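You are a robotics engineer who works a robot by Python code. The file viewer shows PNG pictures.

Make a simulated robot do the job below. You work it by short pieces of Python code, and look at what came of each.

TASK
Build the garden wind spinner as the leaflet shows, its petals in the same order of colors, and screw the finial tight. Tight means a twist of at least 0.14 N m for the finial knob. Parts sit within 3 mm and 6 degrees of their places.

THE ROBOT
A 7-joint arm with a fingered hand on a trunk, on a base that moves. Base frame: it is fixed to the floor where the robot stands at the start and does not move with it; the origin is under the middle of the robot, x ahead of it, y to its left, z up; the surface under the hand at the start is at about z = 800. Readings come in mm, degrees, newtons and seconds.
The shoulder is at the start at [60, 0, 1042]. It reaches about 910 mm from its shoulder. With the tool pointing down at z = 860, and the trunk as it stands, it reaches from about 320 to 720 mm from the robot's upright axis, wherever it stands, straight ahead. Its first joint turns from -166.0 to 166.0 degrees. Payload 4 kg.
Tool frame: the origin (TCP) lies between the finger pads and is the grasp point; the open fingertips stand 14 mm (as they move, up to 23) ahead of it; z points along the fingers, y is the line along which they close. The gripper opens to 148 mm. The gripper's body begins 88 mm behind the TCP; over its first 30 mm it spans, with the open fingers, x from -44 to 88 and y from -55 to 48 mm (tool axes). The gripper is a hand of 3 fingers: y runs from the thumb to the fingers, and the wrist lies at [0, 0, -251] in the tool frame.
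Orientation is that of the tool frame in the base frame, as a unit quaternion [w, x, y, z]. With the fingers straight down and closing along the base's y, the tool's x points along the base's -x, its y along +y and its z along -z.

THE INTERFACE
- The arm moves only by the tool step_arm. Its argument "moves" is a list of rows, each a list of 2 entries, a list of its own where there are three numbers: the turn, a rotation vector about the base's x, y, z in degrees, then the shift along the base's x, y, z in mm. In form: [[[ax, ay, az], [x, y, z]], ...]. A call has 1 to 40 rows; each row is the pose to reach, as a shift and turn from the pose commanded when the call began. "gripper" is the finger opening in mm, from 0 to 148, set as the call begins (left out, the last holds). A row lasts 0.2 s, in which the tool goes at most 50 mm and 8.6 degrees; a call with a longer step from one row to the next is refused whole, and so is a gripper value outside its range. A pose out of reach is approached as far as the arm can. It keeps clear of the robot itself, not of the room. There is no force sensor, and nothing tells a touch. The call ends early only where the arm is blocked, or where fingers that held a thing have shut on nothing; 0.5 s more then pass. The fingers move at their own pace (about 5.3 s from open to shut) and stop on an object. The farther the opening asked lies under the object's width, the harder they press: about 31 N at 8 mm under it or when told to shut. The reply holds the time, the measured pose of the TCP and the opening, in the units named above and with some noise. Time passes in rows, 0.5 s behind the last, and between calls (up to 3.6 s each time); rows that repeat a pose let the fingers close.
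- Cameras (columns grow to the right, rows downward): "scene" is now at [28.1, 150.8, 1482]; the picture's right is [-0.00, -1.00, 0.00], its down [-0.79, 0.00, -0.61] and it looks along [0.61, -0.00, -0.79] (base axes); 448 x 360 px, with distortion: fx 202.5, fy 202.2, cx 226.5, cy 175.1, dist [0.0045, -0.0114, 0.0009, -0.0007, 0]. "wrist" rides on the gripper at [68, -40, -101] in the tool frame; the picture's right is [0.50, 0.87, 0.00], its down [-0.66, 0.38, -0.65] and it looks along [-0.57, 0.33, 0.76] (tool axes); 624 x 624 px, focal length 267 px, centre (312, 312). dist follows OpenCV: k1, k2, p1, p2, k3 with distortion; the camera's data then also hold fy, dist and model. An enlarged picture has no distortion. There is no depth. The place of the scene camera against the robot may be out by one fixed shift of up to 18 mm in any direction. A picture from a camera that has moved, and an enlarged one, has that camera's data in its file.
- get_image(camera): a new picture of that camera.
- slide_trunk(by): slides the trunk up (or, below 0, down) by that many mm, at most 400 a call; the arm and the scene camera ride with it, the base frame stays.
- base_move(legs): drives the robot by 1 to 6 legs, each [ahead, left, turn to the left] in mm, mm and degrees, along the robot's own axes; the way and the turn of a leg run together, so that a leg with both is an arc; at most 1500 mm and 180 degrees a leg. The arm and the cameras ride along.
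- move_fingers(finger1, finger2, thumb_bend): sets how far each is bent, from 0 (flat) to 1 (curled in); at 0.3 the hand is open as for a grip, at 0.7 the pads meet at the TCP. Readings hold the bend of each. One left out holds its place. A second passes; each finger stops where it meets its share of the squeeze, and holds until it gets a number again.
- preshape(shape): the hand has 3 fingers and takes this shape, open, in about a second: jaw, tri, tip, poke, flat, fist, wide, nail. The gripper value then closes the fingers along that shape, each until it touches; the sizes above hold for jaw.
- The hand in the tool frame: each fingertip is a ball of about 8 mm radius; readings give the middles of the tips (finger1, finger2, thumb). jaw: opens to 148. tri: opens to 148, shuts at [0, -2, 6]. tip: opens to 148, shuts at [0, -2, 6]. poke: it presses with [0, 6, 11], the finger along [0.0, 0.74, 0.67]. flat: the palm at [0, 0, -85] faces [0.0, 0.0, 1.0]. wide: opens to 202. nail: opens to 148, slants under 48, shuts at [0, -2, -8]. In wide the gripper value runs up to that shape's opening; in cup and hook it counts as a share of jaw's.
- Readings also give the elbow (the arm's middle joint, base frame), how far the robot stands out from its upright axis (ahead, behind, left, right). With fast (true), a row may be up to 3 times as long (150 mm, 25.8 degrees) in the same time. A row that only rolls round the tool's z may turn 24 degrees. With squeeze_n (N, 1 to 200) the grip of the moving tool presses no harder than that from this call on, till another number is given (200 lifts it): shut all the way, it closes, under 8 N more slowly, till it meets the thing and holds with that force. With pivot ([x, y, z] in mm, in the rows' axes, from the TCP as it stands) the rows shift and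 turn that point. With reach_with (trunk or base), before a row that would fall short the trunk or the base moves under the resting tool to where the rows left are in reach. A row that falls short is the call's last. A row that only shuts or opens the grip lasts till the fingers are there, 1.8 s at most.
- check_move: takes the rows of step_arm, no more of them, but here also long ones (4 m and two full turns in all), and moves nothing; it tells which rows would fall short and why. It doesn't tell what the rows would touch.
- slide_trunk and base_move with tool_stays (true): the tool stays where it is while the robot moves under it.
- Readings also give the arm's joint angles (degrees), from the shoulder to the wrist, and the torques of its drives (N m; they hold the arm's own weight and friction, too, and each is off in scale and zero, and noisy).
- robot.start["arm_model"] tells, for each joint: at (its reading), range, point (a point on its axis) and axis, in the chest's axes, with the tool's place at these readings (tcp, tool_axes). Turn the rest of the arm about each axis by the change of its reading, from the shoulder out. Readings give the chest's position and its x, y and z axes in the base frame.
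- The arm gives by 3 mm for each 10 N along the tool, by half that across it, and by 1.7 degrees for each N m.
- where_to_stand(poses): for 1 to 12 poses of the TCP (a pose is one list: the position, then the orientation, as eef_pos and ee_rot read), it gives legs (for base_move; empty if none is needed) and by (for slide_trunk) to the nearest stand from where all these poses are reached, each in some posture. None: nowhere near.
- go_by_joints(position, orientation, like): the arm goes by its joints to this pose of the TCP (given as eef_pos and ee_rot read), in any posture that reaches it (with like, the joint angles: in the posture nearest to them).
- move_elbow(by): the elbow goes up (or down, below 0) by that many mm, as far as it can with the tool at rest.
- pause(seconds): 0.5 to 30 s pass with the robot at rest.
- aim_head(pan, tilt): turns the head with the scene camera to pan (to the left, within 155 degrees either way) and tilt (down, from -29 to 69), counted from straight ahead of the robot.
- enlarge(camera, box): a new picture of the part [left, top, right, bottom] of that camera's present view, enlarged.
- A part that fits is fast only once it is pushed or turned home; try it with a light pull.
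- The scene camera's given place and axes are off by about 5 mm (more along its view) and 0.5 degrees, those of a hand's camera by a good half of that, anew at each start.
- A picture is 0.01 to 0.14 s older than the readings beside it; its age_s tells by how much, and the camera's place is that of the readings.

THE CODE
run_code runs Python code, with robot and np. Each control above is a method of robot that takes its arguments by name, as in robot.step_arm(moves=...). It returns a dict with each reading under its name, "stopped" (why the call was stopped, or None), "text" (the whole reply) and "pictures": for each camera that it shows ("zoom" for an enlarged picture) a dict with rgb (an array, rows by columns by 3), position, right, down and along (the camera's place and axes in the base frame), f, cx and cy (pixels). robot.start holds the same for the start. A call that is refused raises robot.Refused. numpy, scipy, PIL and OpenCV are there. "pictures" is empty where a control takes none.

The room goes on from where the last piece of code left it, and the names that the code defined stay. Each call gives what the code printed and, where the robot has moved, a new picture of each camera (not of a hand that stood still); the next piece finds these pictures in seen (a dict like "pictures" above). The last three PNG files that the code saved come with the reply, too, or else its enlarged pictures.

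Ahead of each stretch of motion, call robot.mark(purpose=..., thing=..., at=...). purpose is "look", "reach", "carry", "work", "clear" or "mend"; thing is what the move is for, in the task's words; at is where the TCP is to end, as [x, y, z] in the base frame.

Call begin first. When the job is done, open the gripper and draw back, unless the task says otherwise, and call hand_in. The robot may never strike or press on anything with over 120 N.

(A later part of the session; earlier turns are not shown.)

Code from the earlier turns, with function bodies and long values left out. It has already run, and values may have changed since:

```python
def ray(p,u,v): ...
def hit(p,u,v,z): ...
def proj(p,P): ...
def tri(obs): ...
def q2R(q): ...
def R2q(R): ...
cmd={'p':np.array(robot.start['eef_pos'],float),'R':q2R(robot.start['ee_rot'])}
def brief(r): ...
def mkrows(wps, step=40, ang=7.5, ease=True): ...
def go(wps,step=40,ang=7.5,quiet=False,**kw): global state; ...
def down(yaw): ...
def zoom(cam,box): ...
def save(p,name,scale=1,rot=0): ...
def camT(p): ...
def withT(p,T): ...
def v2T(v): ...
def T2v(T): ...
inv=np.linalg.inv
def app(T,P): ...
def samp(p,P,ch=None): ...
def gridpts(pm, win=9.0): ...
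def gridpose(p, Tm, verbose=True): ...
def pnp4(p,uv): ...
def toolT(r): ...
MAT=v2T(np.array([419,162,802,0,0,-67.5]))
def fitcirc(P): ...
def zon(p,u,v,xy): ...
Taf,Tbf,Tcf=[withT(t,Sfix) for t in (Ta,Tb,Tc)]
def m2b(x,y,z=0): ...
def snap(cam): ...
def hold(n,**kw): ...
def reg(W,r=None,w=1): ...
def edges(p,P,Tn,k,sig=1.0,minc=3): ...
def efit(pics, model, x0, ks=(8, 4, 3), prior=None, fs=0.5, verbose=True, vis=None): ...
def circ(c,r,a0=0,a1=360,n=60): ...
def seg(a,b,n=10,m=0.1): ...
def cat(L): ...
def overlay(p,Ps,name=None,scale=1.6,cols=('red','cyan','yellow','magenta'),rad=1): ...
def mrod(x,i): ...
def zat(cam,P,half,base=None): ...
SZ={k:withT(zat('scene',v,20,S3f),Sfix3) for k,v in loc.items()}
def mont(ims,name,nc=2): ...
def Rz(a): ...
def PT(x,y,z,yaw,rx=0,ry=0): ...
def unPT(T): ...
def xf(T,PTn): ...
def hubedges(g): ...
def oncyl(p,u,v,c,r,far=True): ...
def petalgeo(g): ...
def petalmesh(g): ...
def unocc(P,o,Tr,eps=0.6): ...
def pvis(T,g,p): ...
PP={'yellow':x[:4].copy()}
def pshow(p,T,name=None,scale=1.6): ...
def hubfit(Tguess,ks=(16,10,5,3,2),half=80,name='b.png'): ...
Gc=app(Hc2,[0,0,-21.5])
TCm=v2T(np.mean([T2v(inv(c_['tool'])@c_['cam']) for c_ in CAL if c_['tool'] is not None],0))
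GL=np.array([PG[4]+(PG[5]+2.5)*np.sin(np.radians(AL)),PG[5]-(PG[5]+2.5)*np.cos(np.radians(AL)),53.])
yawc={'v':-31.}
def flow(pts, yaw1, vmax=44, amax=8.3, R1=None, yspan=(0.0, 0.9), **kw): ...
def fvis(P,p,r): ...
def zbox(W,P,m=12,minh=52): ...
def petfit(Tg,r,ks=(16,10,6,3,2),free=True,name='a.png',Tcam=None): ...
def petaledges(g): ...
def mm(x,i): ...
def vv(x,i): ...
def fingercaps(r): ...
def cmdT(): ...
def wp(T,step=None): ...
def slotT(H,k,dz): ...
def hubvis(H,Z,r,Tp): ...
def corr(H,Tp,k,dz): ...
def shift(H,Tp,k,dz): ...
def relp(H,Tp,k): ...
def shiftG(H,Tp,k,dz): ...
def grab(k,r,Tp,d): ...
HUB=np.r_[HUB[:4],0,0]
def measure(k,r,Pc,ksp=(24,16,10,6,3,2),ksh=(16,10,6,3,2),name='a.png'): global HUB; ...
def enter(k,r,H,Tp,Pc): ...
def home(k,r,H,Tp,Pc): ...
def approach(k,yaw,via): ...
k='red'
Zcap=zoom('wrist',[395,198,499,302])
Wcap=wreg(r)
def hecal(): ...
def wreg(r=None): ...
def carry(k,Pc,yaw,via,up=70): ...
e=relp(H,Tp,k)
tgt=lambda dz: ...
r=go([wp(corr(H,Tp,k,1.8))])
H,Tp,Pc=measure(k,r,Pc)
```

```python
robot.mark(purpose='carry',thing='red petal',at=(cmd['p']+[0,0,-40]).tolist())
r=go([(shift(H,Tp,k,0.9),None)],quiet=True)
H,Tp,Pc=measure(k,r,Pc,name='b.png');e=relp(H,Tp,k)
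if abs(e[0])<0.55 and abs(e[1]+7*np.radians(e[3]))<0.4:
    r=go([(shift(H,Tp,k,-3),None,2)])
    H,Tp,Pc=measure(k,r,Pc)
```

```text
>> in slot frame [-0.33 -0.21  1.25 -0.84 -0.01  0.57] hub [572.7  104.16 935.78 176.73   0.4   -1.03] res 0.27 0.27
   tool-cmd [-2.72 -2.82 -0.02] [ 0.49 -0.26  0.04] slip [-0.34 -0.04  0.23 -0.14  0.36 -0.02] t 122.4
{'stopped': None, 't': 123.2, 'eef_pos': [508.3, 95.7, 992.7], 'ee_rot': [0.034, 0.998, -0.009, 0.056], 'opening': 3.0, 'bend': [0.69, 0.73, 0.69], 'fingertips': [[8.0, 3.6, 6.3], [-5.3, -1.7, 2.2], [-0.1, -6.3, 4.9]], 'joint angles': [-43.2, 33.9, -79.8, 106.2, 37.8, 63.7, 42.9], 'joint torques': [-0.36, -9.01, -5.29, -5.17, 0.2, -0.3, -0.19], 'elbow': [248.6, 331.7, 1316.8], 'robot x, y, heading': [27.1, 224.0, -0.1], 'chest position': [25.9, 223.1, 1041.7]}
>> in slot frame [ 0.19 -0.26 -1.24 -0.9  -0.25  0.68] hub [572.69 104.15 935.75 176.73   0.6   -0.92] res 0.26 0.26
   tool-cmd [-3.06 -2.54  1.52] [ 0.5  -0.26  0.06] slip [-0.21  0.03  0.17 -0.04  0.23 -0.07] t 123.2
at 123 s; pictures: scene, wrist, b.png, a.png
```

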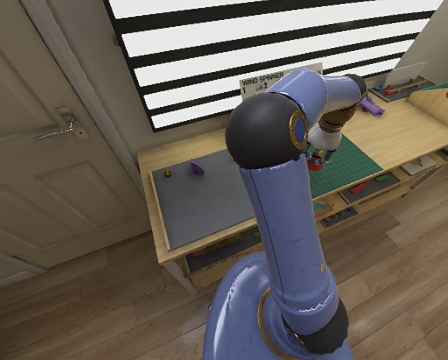

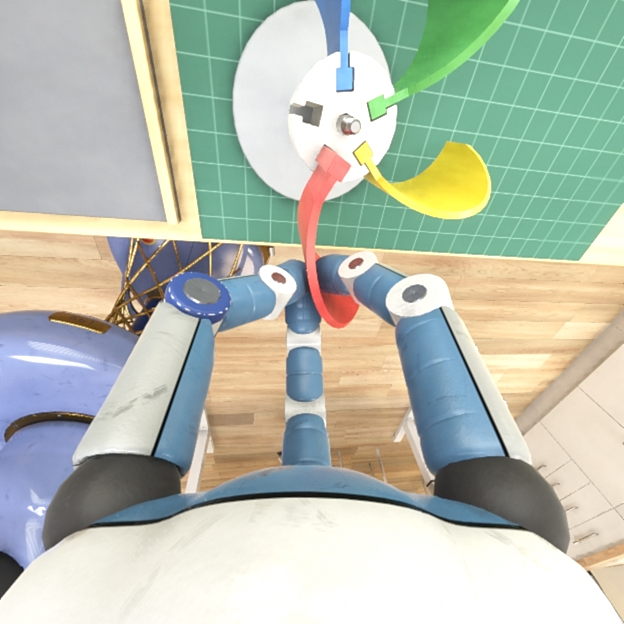

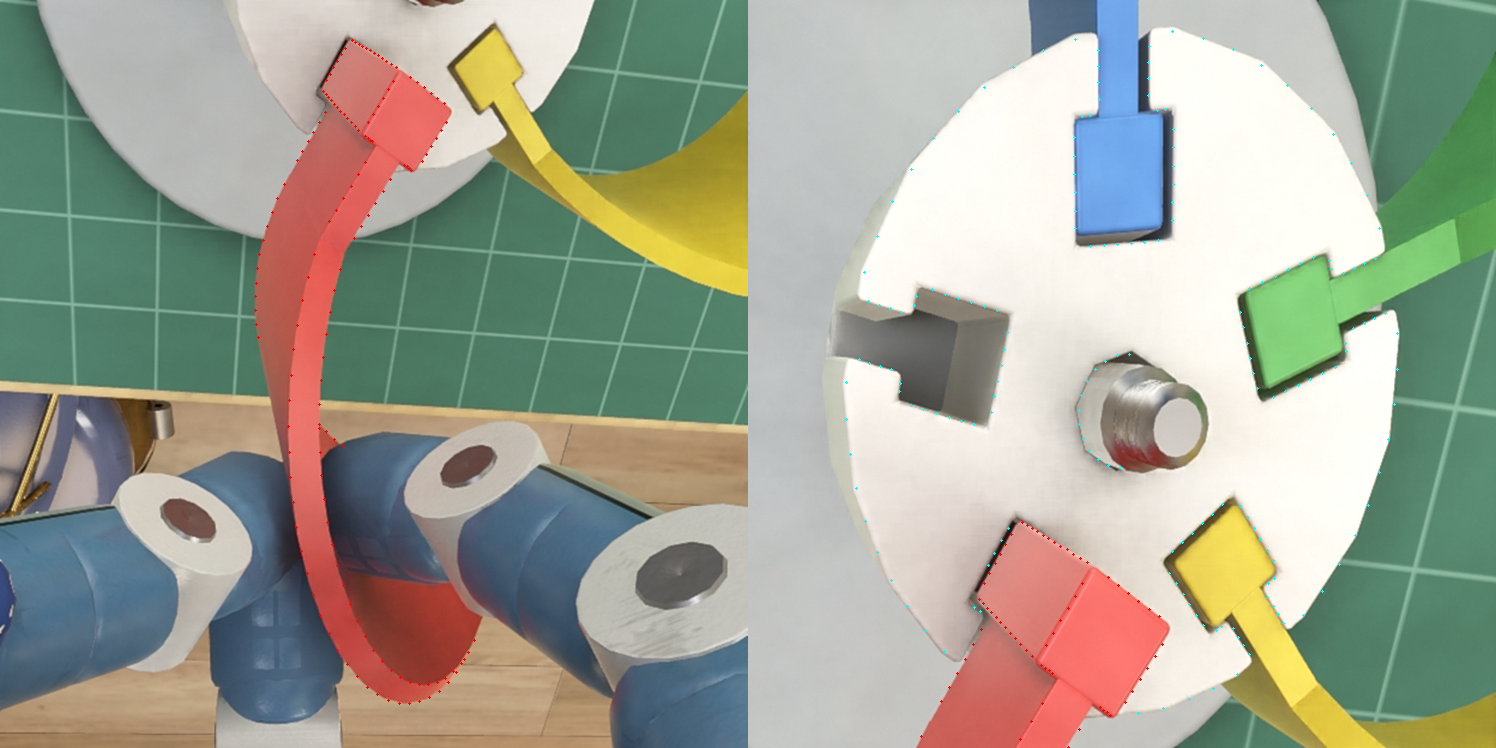

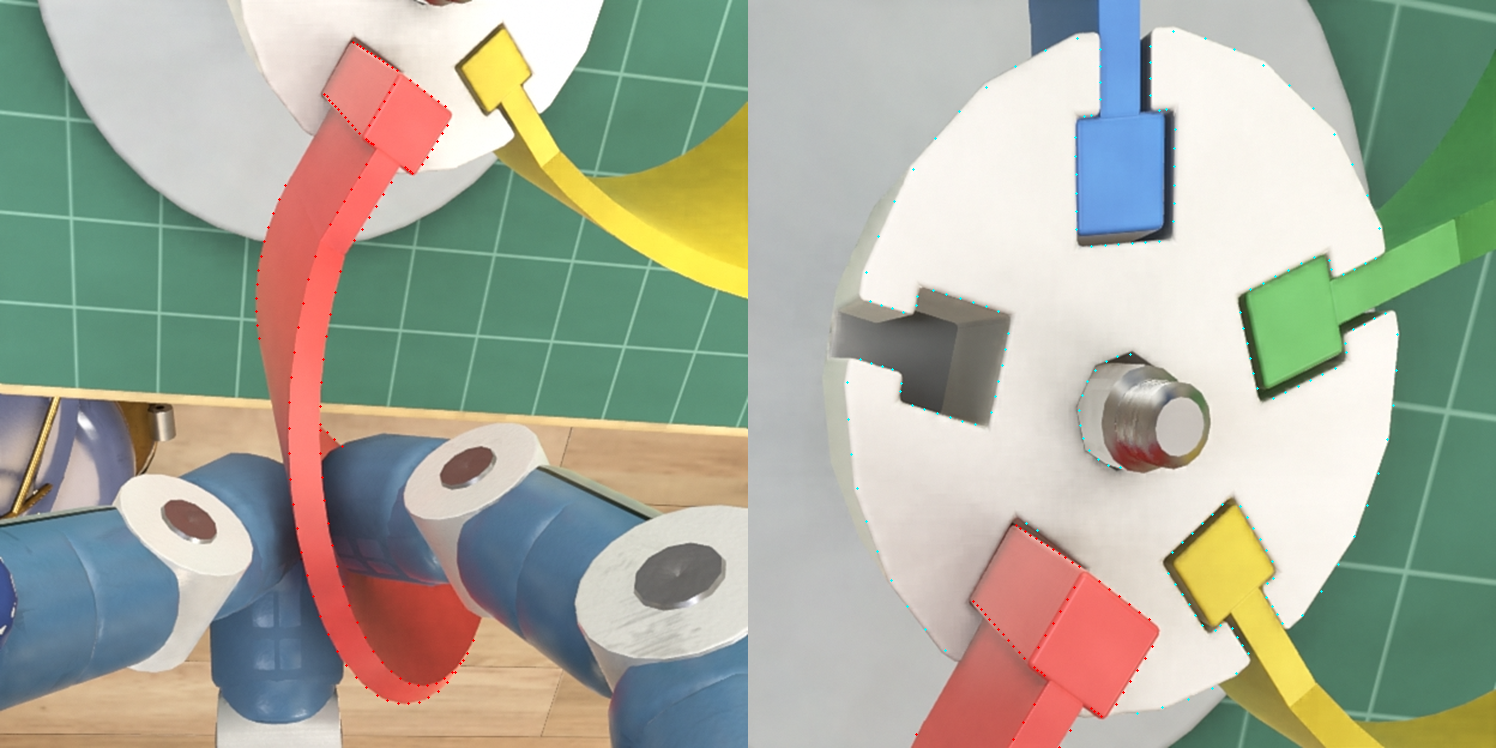

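```python
r=go([(shift(H,Tp,k,-5.5),None,2.2)],quiet=True)
H,Tp,Pc=measure(k,r,Pc);e=relp(H,Tp,k)
if e[2]<-3.5: r,H,Tp,Pc=home(k,r,H,Tp,Pc)
```

```text
>> in slot frame [-0.05  0.17 -5.63 -0.9  -0.35  0.28] hub [572.69 104.18 935.67 176.71   0.8   -0.65] res 0.32 0.22
   tool-cmd [-2.9  -2.6   1.39] [ 0.49 -0.27  0.04] slip [ 0.11  0.08 -0.17  0.08 -0.13 -0.01] t 124.1
>> in slot frame [ -0.86   0.21 -39.25  -0.4   -0.12   0.2 ] hub [572.54 104.14 935.76 177.21  -0.08  -0.45] res 0.28 0.14
   tool-cmd [-2.68 -3.46  0.69] [ 0.49 -0.21  0.04] slip [-0.08 -1.51  0.59 -0.65  0.16  1.01] t 125.8
{'stopped': None, 't': 127.3, 'eef_pos': [508.4, 94.2, 953.9], 'ee_rot': [0.034, 0.998, -0.009, 0.056], 'opening': 26.3, 'bend': [0.63, 0.64, 0.63], 'fingertips': [[18.4, 11.2, 6.2], [-18.8, 9.6, 4.2], [0.5, -19.7, 6.0]], 'joint angles': [-40.1, 35.8, -75.1, 109.5, 41.1, 58.4, 40.3], 'joint torques': [-0.26, -9.44, -5.51, -5.05, 0.19, -0.28, -0.14], 'elbow': [262.9, 332.6, 1312.1], 'robot x, y, heading': [27.1, 224.0, -0.1], 'chest position': [25.9, 223.1, 1041.7]}
>> in slot frame [ -0.66  -0.56 -39.29   0.09  -1.39   1.53] hub [572.67 104.28 935.74 176.87   0.16  -0.3 ] res 0.2 0.13
   tool-cmd [-2.5  -3.38  0.78] [ 0.49 -0.26  0.04] slip [ 0.19 -0.75 -0.24 -1.04  1.43  0.15] t 127.3
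at 127 s; pictures: scene, wrist, b.png, a.png
```

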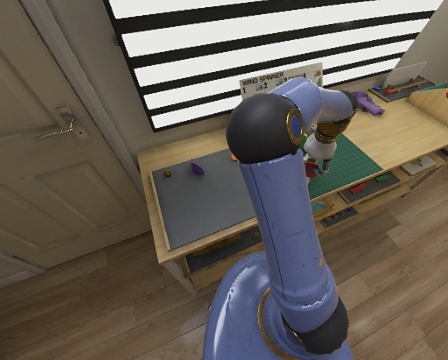

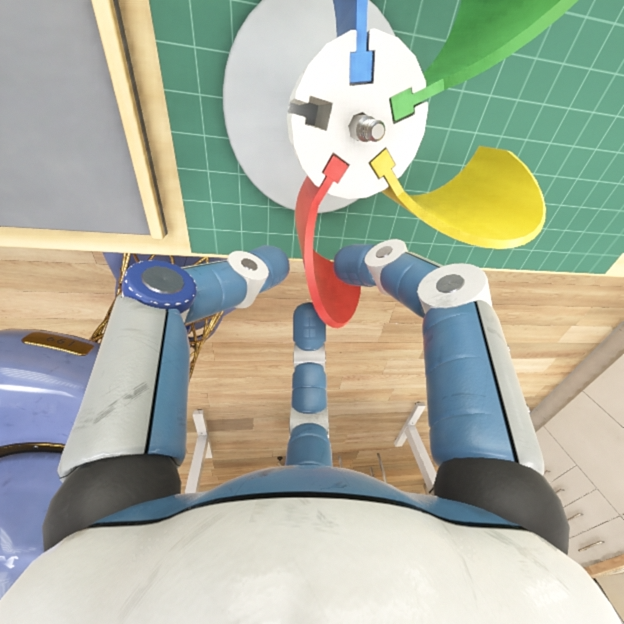

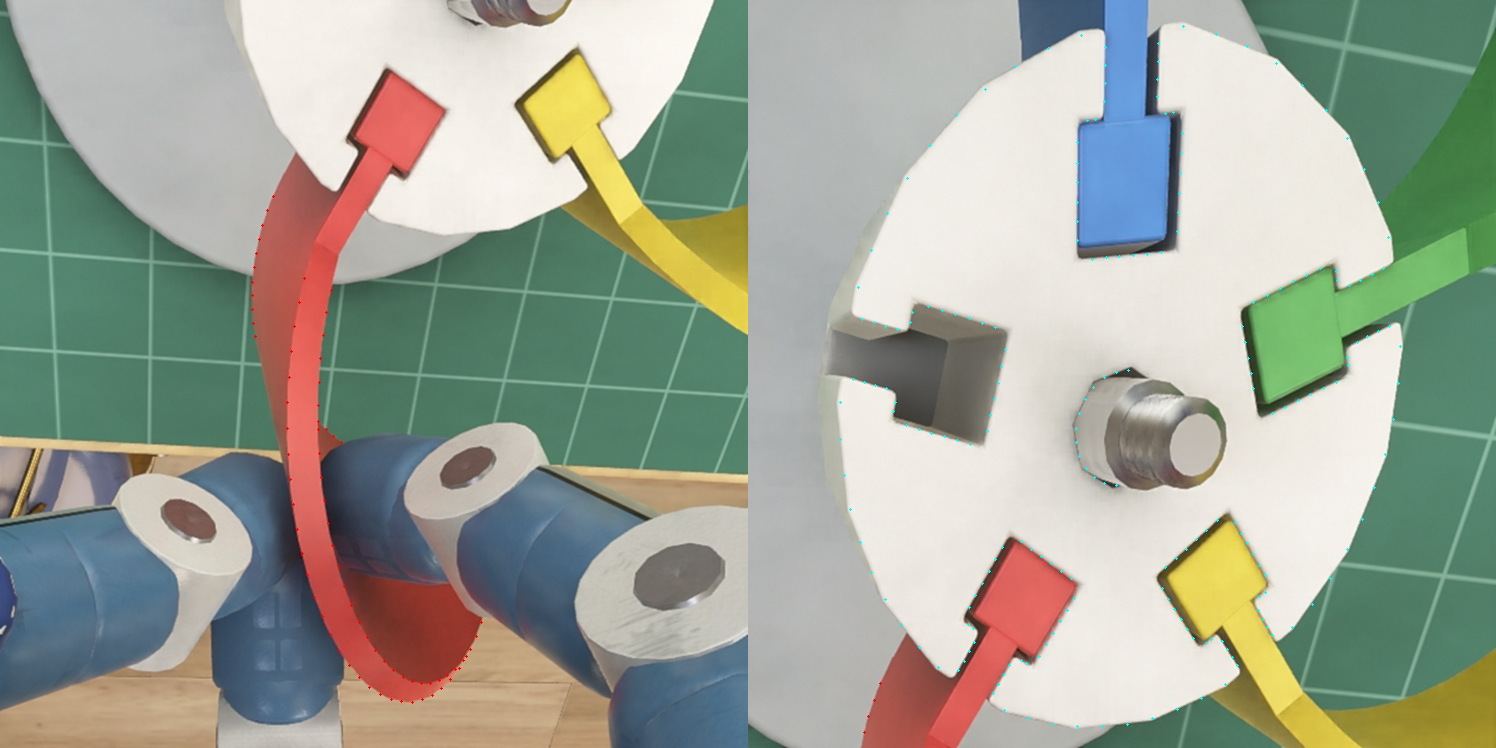

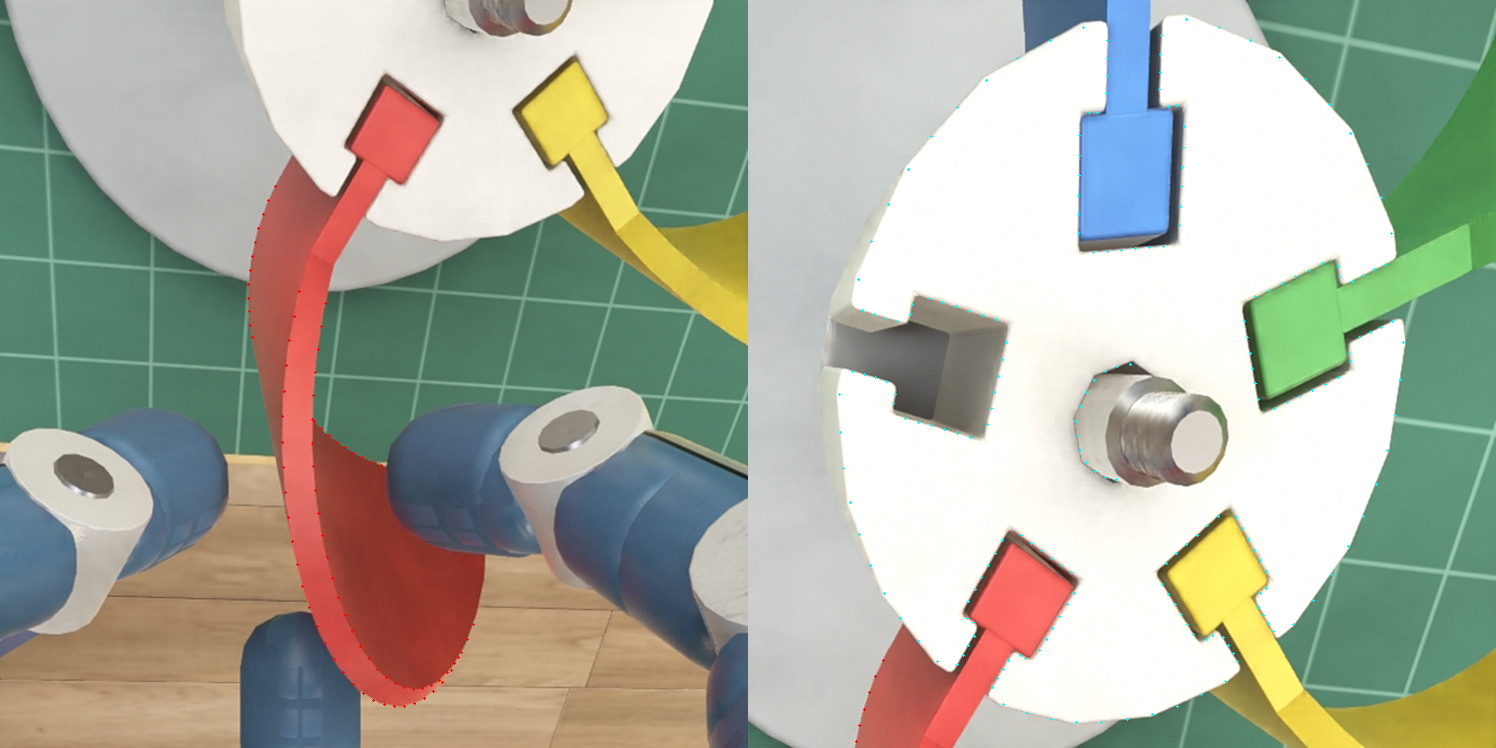

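```python
dW,W2B=hecal()
def approach(k,yaw,via):
    G=app(W2B@PT(*PP[k]),GL)+[0,0,6]
    robot.mark(purpose='reach',thing=k+' petal',at=G.tolist())
    r=flow([cmd['p']+[0,0,45],cmd['p']+[0,0,85]]+via+[G+[0,0,110],G+[0,0,42]],yaw,yspan=(0.25,0.92),gripper=31)
    Tc=camT(snap('wrist'))
    Tp,Z=petfit(Tc@inv(dW)@inv(Tc)@W2B@PT(*PP[k]),r,ks=(32,24,16,10,6,3,2),name='a.png')
    d=app(Tp,GL)-app(camT(Z),Gc);print('to go',d)
    return r,Tp,d
k='purple';yawc['v']=-181
r,Tp,d=approach(k,-184,[[540,280,1035]])
```

```text
[ 0.71  3.59  1.72  0.21  0.01 -0.29 -0.24  2.75  1.03 -0.    0.    0.22] 0.40264383500784423
{'stopped': None, 't': 130.8, 'eef_pos': [587.0, 514.4, 909.6], 'ee_rot': [-0.001, 0.999, -0.034, 0.002], 'opening': 31.4, 'bend': [0.62, 0.62, 0.61], 'fingertips': [[19.1, 12.3, 5.3], [-19.8, 11.7, 5.5], [0.4, -22.4, 6.0]], 'joint angles': [-60.0, 62.6, -66.7, 66.2, 55.4, 82.0, 96.1], 'joint torques': [-0.49, -17.68, -6.79, -3.67, 0.14, -0.2, -0.17], 'elbow': [264.7, 467.5, 1184.0], 'robot x, y, heading': [27.1, 224.0, -0.1], 'chest position': [26.0, 223.1, 1041.5]}
n [174] med res 0.19 x [640.37 531.   809.46 176.13   0.13   0.02]
to go [ -1.09   0.8  -42.39]
at 131 s; pictures: scene, wrist, a.png
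```

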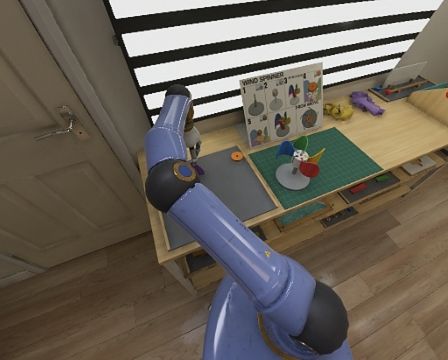

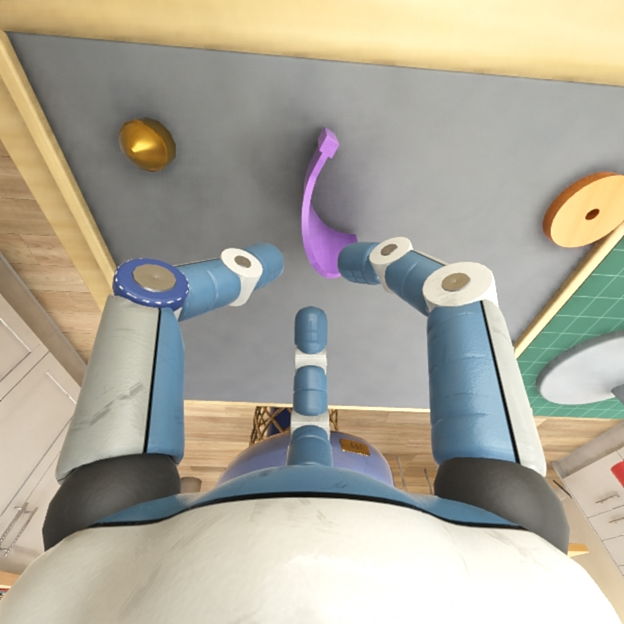

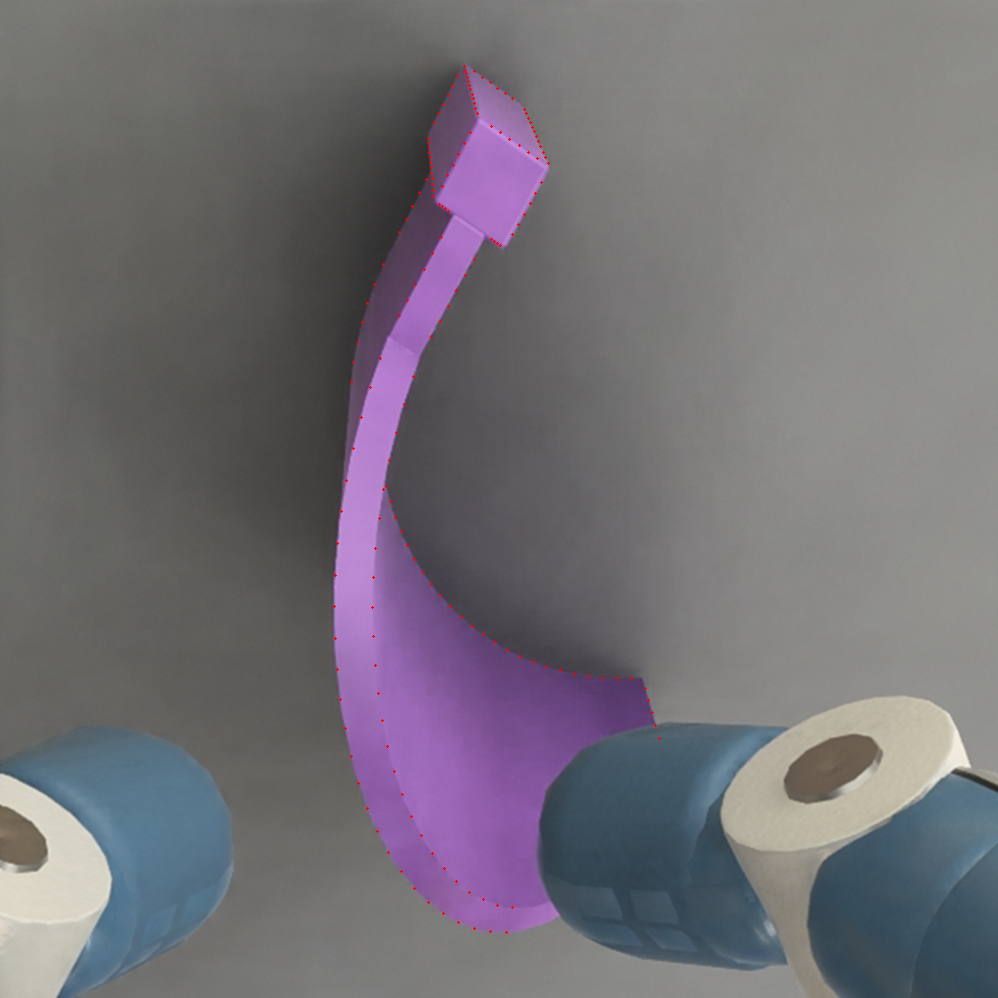

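```python
Zfin2=zoom('wrist',[95,93,199,197]);Zcap2=zoom('wrist',[520,158,624,262])
def grab(k,r,Tp,d,sq=10):
    r=go([(cmd['p']+[d[0],d[1],-15],None,16),(cmd['p']+d,None,13)],quiet=True)
    Tp,Z=petfit(Tp,r,ks=(16,12,8,5,3,2),name=None)
    d=app(Tp,GL)-app(camT(Z),Gc);print('to go',d);d[2]=0
    assert np.linalg.norm(d)<4
    r=go([(cmd['p']+d,None)]*7,gripper=0,squeeze_n=sq)
    Tp2,Z=petfit(Tp,r,ks=(24,16,10,6,3,2),name=None);Pc=inv(camT(Z))@Tp2
    robot.mark(purpose='carry',thing=k+' petal',at=(slotT(PT(*HUB),k,-39.5)@inv(Pc)@inv(TCm))[:3,3].tolist())
    r=go([(cmd['p']+[0,0,8],None,4),(cmd['p']+[0,0,40],None,16)])
    Tp3,Z=petfit(camT(snap('wrist'))@Pc,r,ks=(24,16,10,6,3,2),name='b.png');print('slip',T2v(inv(Pc)@inv(camT(Z))@Tp3))
    return r,inv(camT(Z))@Tp3
r,Pc=grab(k,r,Tp,d)
```

```text
n [171] med res 0.22 x [640.38 530.57 808.69 176.13   0.19  -0.04]
to go [ 1.19  0.79 -0.43]
{'stopped': None, 't': 133.8, 'eef_pos': [587.2, 515.6, 868.0], 'ee_rot': [-0.001, 0.999, -0.034, 0.003], 'opening': 4.6, 'bend': [0.69, 0.71, 0.68], 'fingertips': [[7.6, 5.1, 6.5], [-7.4, 2.2, 5.0], [-0.6, -9.3, 5.5]], 'joint angles': [-60.2, 65.0, -64.2, 69.0, 56.8, 77.2, 94.9], 'joint torques': [-0.25, -17.38, -6.88, -3.59, 0.13, -0.13, -0.15], 'elbow': [265.6, 478.0, 1168.1], 'robot x, y, heading': [27.1, 224.0, -0.1], 'chest position': [25.9, 223.2, 1041.5]}
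n [171] med res 0.16 x [639.56 532.1  808.72 174.57  -1.93  -2.38]
{'stopped': None, 't': 135.1, 'eef_pos': [586.3, 516.8, 909.0], 'ee_rot': [-0.001, 0.999, -0.034, 0.002], 'opening': 4.6, 'bend': [0.69, 0.71, 0.68], 'fingertips': [[7.6, 5.1, 6.5], [-7.4, 2.2, 5.0], [-0.3, -8.3, 5.5]], 'joint angles': [-60.3, 62.4, -66.6, 66.6, 55.3, 81.7, 96.1], 'joint torques': [-0.61, -17.11, -7.0, -3.71, 0.16, -0.06, -0.17], 'elbow': [263.7, 473.3, 1185.6], 'robot x, y, heading': [27.1, 224.0, -0.1], 'chest position': [26.1, 223.4, 1041.2]}
n [171] med res 0.14 x [637.82 533.91 849.3  176.78  -2.41  -3.28]
slip [ 0.82 -1.97 -0.45 -0.36 -0.88  2.18]
at 135 s; pictures: scene, wrist, b.png
```

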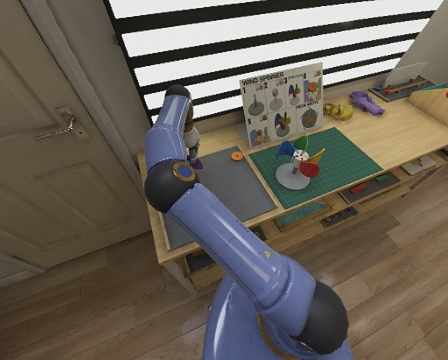

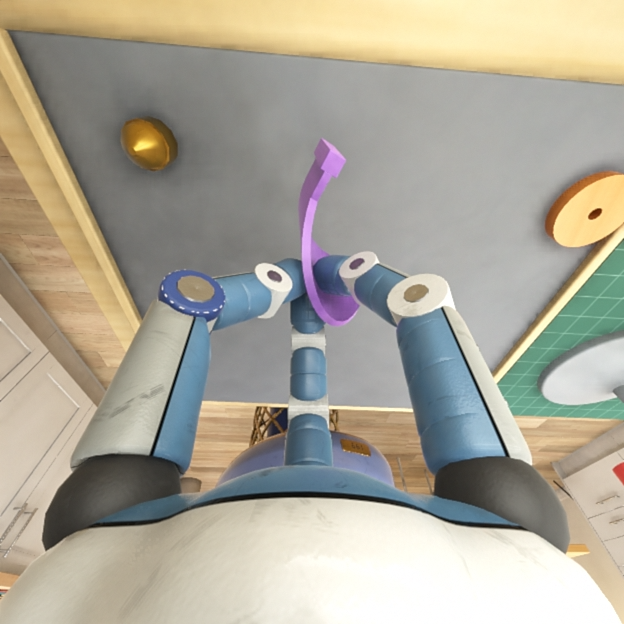

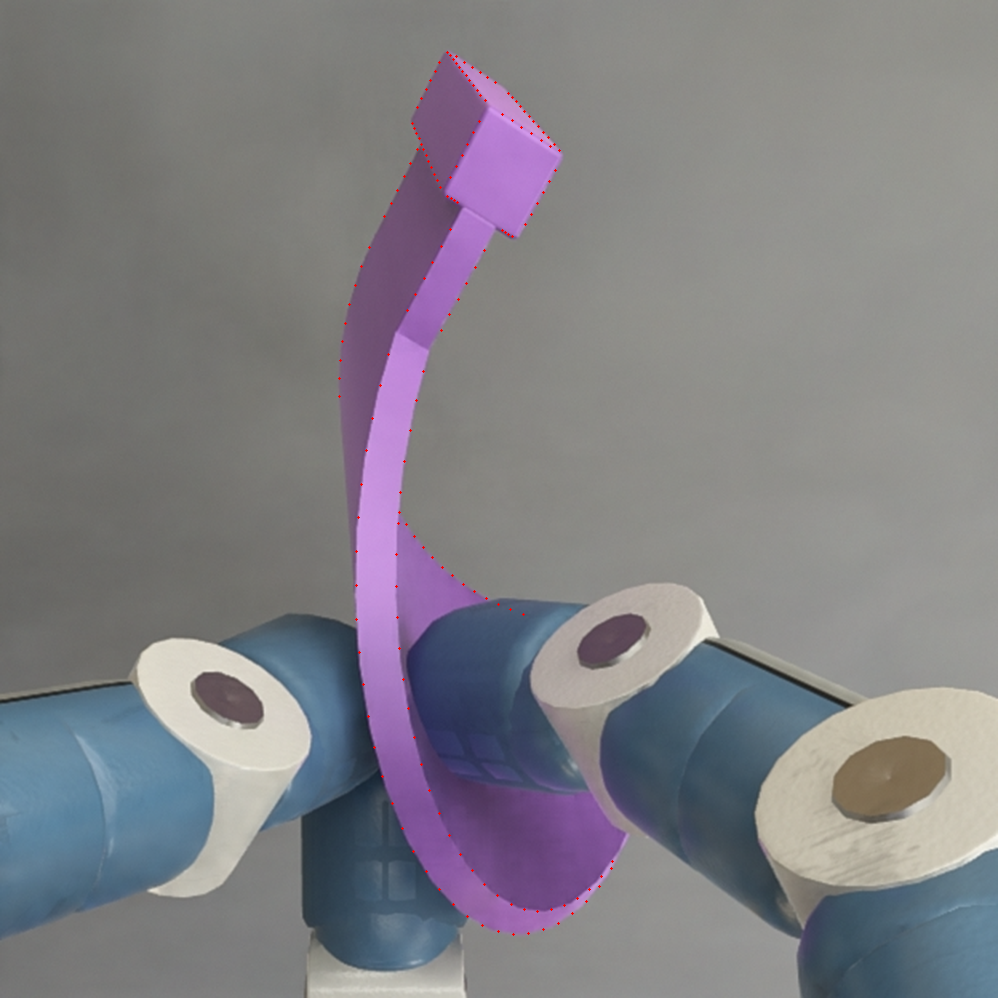

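```python
r,H,Tp,Pc=carry(k,Pc,-256,[[550,300,1050]]);print(wreg.n)
if measure.ok:
    r=go([wp(corr(H,Tp,k,6),4),wp(corr(H,Tp,k,2.2),1.5)],quiet=True)
    H,Tp,Pc=measure(k,r,Pc,name='a.png')
```

```text
[ 544.33  165.12 1004.25]
{'stopped': None, 't': 138.2, 'eef_pos': [543.3, 167.3, 1004.6], 'ee_rot': [0.039, 0.789, -0.613, 0.01], 'opening': 5.0, 'bend': [0.69, 0.71, 0.68], 'fingertips': [[7.6, 5.1, 6.5], [-6.7, 2.7, 4.8], [-0.2, -8.7, 4.8]], 'joint angles': [-45.2, 52.1, -87.6, 91.1, 47.8, 86.0, 122.0], 'joint torques': [-0.87, -12.64, -7.61, -4.01, -0.06, -0.25, -0.11], 'elbow': [302.3, 391.2, 1245.5], 'robot x, y, heading': [27.1, 224.0, -0.1], 'chest position': [24.7, 223.8, 1041.5]}
>> in slot frame [ 0.81 -3.31 11.25  2.35 -0.94  0.27] hub [572.74 104.24 935.72 176.86   0.1   -0.7 ] res 0.28 0.24
   tool-cmd [-4.5   0.62  0.63] [-0.08 -0.23  0.16] slip [ 0.66 -2.49  0.3  -0.64  0.01  2.21] t 138.2
24
>> in slot frame [-1.64 -0.42  2.02 -0.41  0.22 -0.2 ] hub [572.65 104.23 935.66 176.9    0.4   -0.94] res 0.25 0.38
   tool-cmd [-3.02 -0.48  0.54] [-0.12 -0.43  0.16] slip [ 0.08  0.92 -0.27  0.73 -0.07 -0.37] t 139.7
at 140 s; pictures: scene, wrist, b.png, a.png
```

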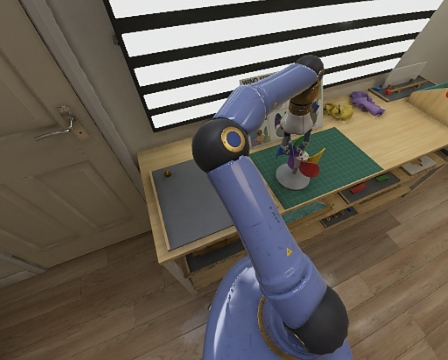

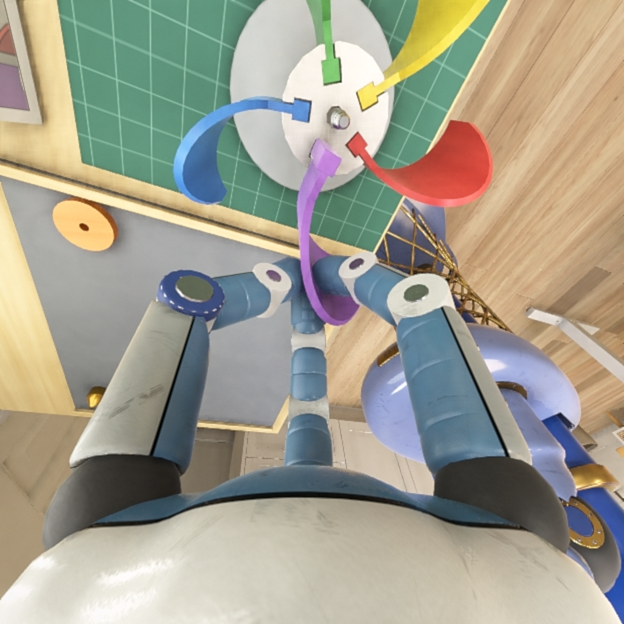

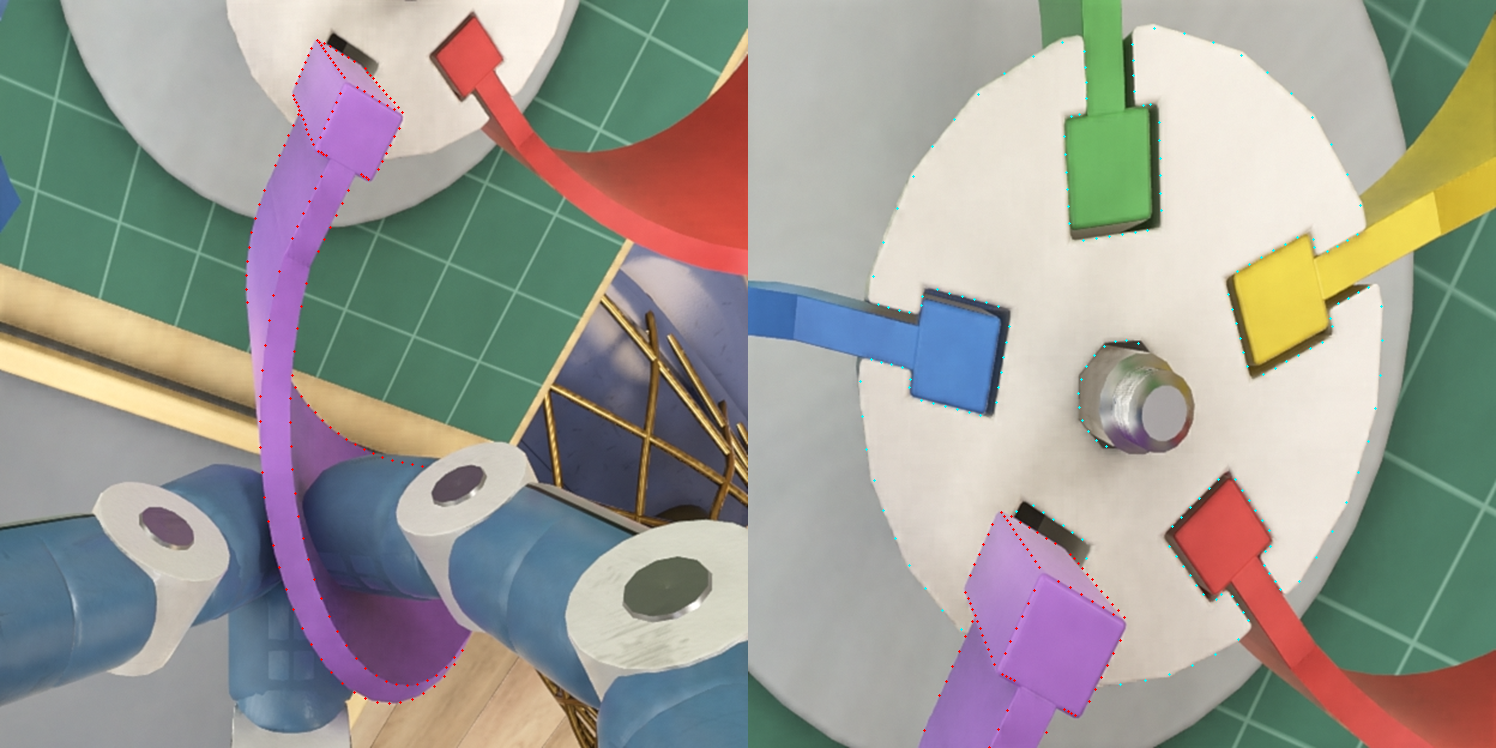

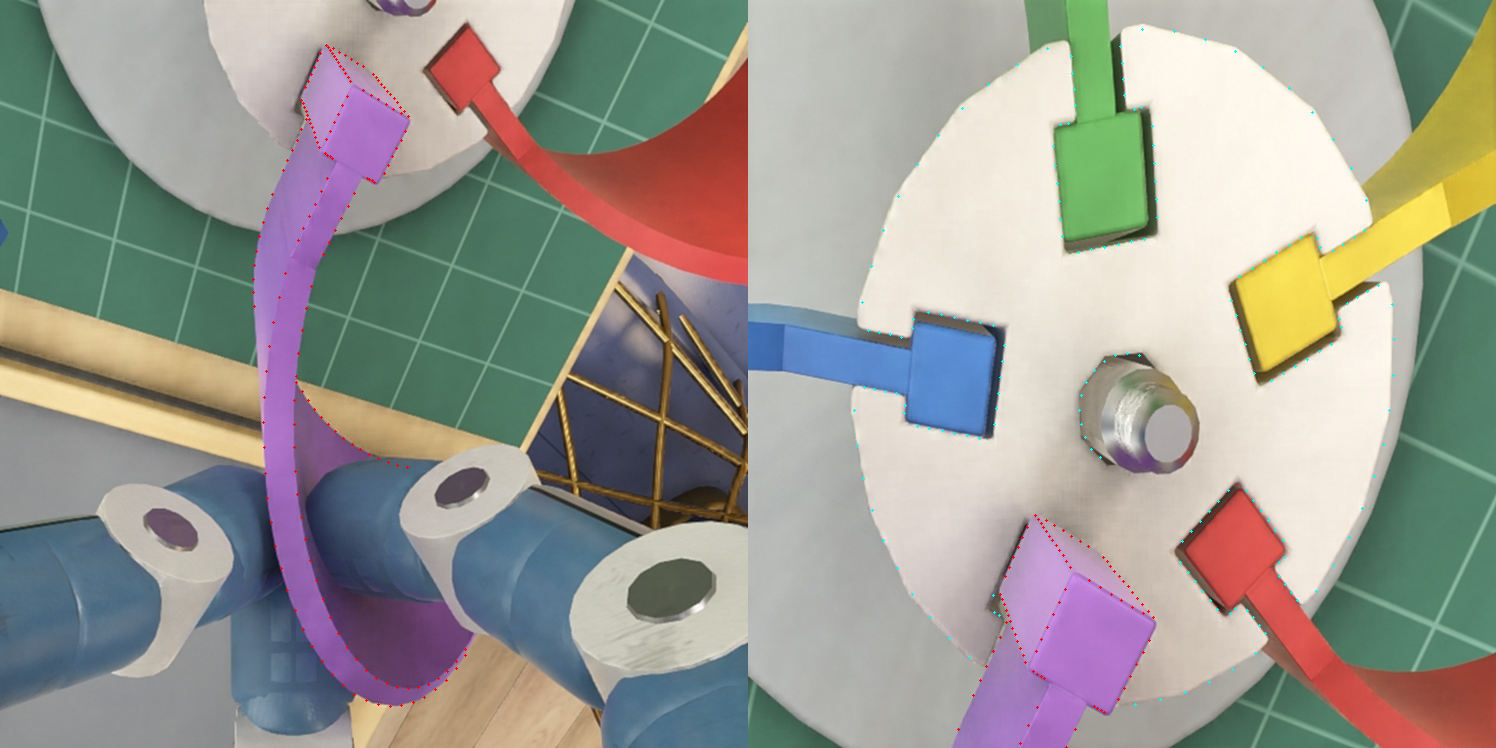

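```python
def enter(k,r,H,Tp,Pc):
    for it in range(4):
        e=relp(H,Tp,k)
        if not measure.ok: print('fit not ok');break
        if abs(e[0])<0.55 and abs(e[1]+7*np.radians(e[3]))<0.42 and abs(e[3])<1.8:
            r=go([(shift(H,Tp,k,-3.8),None,2)],quiet=True)
            return (r,)+measure(k,r,Pc)
        if it==3: break
        big=abs(e[3])>1.5 or max(abs(e[4:]))>1.8
        r=go([wp(corr(H,Tp,k,1.6)) if big else (shift(H,Tp,k,1.1),None)],quiet=True)
        H,Tp,Pc=measure(k,r,Pc,name='b.png')
    return r,H,Tp,Pc
r,H,Tp,Pc=enter(k,r,H,Tp,Pc);brief(r)
```

```text
>> in slot frame [-0.42  0.28  1.58 -0.37  0.38  0.24] hub [572.7  104.15 935.68 176.87  -0.03  -0.83] res 0.29 0.32
   tool-cmd [-3.1  -1.08  1.21] [-0.08 -0.44  0.13] slip [ 0.    0.01 -0.04 -0.06  0.11  0.04] t 140.4
>> in slot frame [-0.1  -0.06 -4.19 -0.34  0.6  -0.19] hub [572.65 104.2  935.66 176.87   0.23  -0.64] res 0.35 0.31
   tool-cmd [-3.06 -1.15  0.71] [-0.1  -0.42  0.16] slip [ 0.03  0.    0.    0.09 -0.14  0.  ] t 141.5
{'stopped': None, 't': 141.5, 'eef_pos': [543.9, 166.4, 990.5], 'ee_rot': [0.044, 0.777, -0.628, 0.002], 'opening': 4.8, 'bend': [0.69, 0.71, 0.68], 'fingertips': [[7.6, 5.1, 6.5], [-7.2, 3.4, 5.1], [-0.2, -8.7, 4.8]], 'joint angles': [-44.4, 53.6, -86.5, 91.5, 48.6, 85.4, 123.9], 'joint torques': [-0.5, -12.85, -7.58, -3.86, -0.01, -0.18, -0.12], 'elbow': [303.1, 391.0, 1240.7], 'robot x, y, heading': [27.1, 224.0, -0.1], 'chest position': [24.7, 223.9, 1041.5]}
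at 141 s; pictures: scene, wrist, b.png, a.png
```

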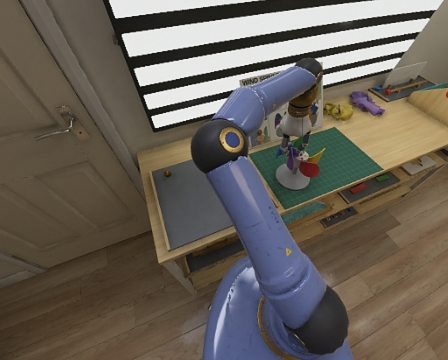

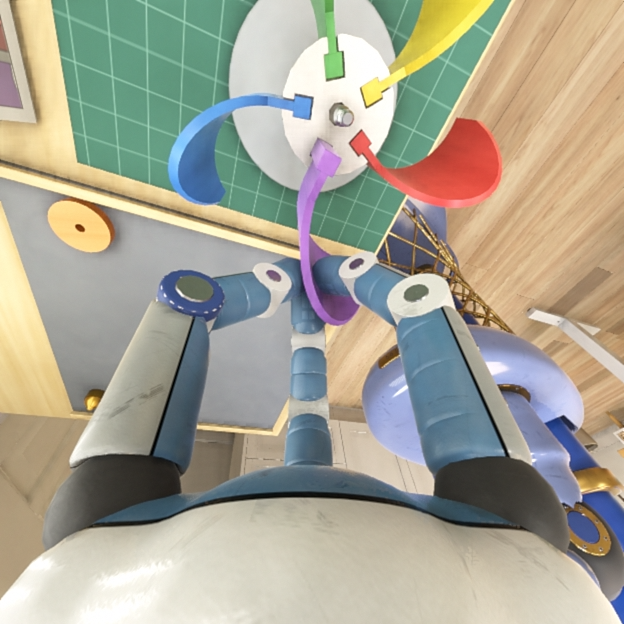

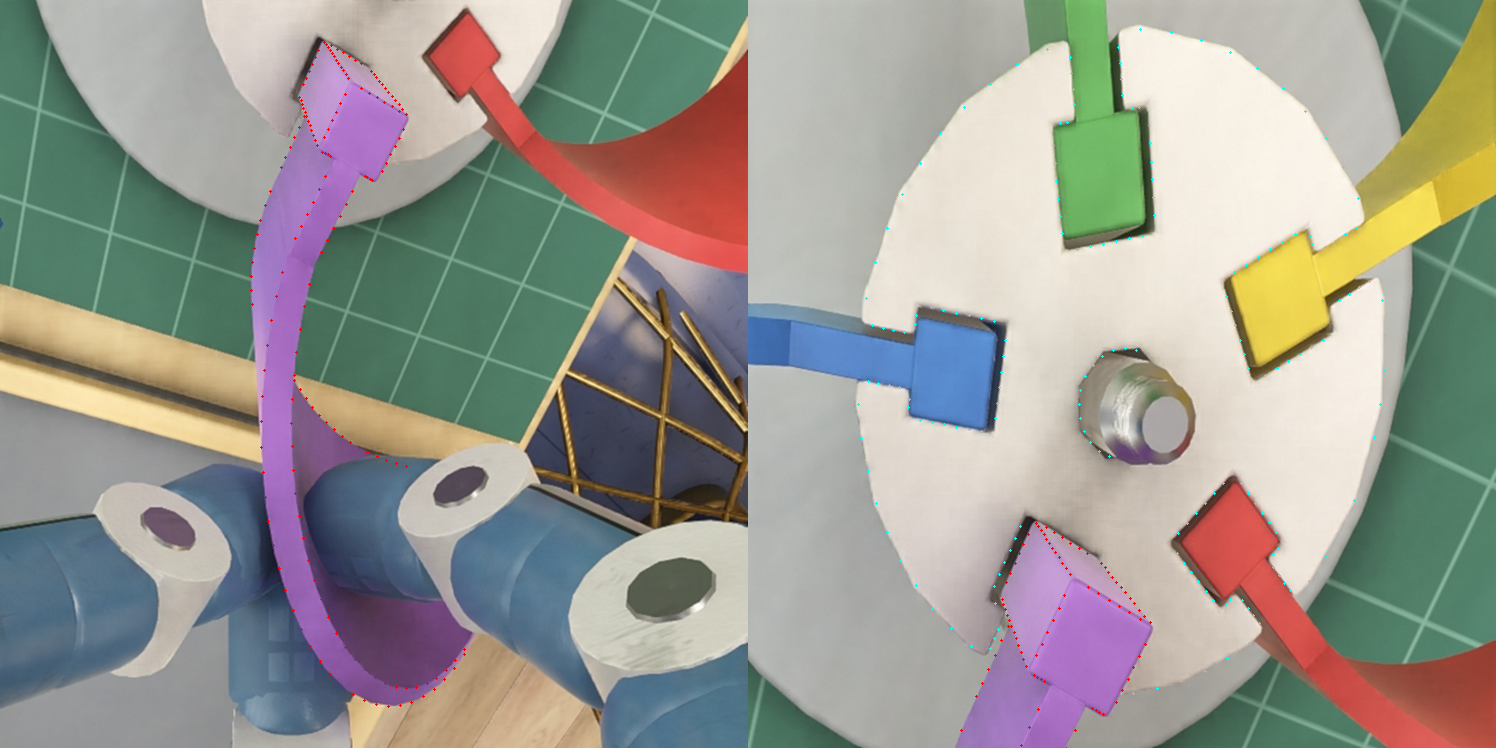

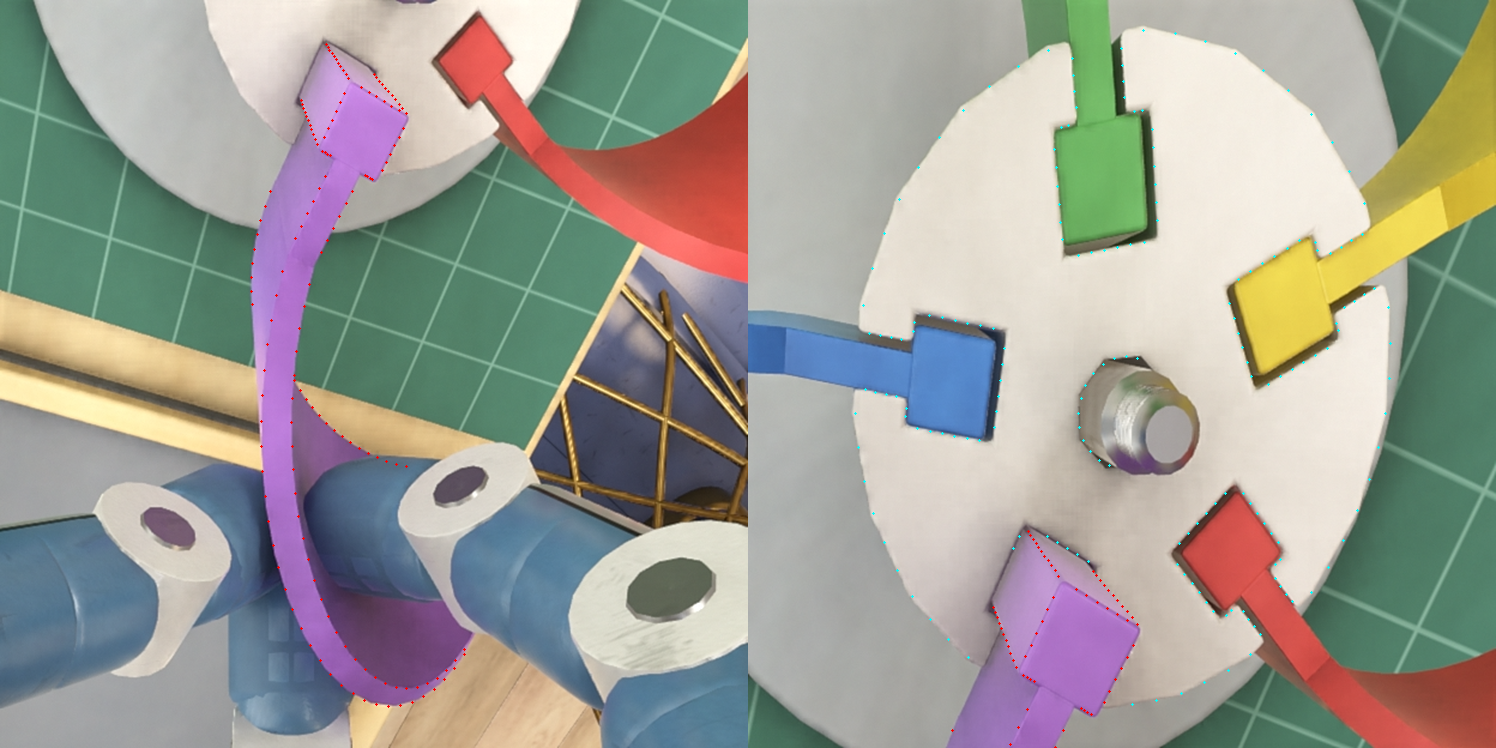

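```python
r,H,Tp,Pc=home(k,r,H,Tp,Pc)
C0,res=tri([(SZ['cap'],1132-896,524-358),(Tcf,659/2.2,145/2.2)]);print(C0,res)
Zc1=withT(Zcap,inv(W2B)@camT(Zcap)@dW)
def capm(x,i,p):
    az=np.degrees(np.arctan2(*(p['position'][:2]-x[:2])[::-1]))
    return cat([circ(x[:3],x[3],0,354,60),circ(x[:3],x[4],0,345,24),circ(x[:3]-[0,0,x[5]],x[3],az-65,az+65,24)])
pp=[SZ['cap'],Tcf]
xc=efit(pp,lambda x,i:capm(x,i,pp[i]),[*C0,26,4.4,11],ks=(6,4,2,2))
xc2=efit([Zc1],lambda x,i:capm(np.r_[x[:3],xc[3],x[3:]],i,Zc1),[*xc[:3],*xc[4:]],ks=(16,10,6,4,2,2))
mont([overlay(SZ['cap'],[capm(xc,0,SZ['cap'])[0]],None,1.6),overlay(Zc1,[capm(np.r_[xc2[:3],xc[3],xc2[3:]],0,Zc1)[0]],None,1.1)],'c.png')
print(app(inv(MAT),xc[:3]))
for a_,b_ in [((1129-896,397-358),(693,0)),]: pass
for z in (807,812,815,818): print(z,[app(inv(MAT),hit(p_,u,v,z))[:2] for p_,u,v in [(SZ['cap'],1129-896,397-358),(SZ['cap'],1147-896,394-358),(Wcap,200,246),(Wcap,200,255)]])
```

```text
>> in slot frame [ -1.02   0.31 -38.64  -0.78   0.14   1.37] hub [572.57 104.48 935.79 176.63  -0.2   -0.17] res 0.32 0.12
   tool-cmd [-2.99 -0.05  0.31] [-0.12 -0.44  0.17] slip [-1.65 -0.61  1.68 -1.02  1.27 -0.71] t 143.6
{'stopped': None, 't': 144.9, 'eef_pos': [542.6, 166.9, 953.9], 'ee_rot': [0.044, 0.777, -0.628, 0.002], 'opening': 25.6, 'bend': [0.63, 0.63, 0.63], 'fingertips': [[17.6, 10.5, 6.1], [-18.6, 10.4, 6.0], [-0.2, -19.5, 5.9]], 'joint angles': [-44.8, 56.2, -84.6, 95.3, 51.5, 81.6, 122.3], 'joint torques': [-0.22, -12.81, -7.65, -3.6, 0.0, -0.16, -0.13], 'elbow': [309.1, 398.5, 1227.0], 'robot x, y, heading': [27.1, 224.0, -0.1], 'chest position': [24.7, 223.9, 1041.7]}
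>> in slot frame [ -0.51  -0.46 -39.34   0.22  -1.26   1.48] hub [572.54 104.37 935.72 176.62  -0.09  -0.2 ] res 0.28 0.12
   tool-cmd [-3.1  -0.01  0.42] [-0.12 -0.45  0.16] slip [ 0.33 -0.76 -0.9  -1.35  0.18  1.  ] t 144.9
[680.84 332.3  818.77] [0.1527079051001247, 0.1527079051001602]
n [108, 108] med res 0.14 x [681.24 332.04 818.13  25.99   4.27   9.91]
n [101] med res 0.14 x [681.71 332.35 817.77   4.38   9.9 ]
[-56.74 307.35  16.13]
807 [array([-22.59, 384.95]), array([-14.76, 383.6 ]), array([-32.59, 106.56]), array([-24.03, 105.37])]
812 [array([-24.91, 380.26]), array([-17.13, 378.92]), array([-35.4, 108.5]), array([-27.04, 107.35])]
815 [array([-26.29, 377.44]), array([-18.55, 376.11]), array([-37.08, 109.67]), array([-28.85, 108.53])]
818 [array([-27.68, 374.63]), array([-19.98, 373.3 ]), array([-38.76, 110.84]), array([-30.66, 109.72])]
at 145 s; pictures: scene, wrist, b.png, a.png, c.png
```

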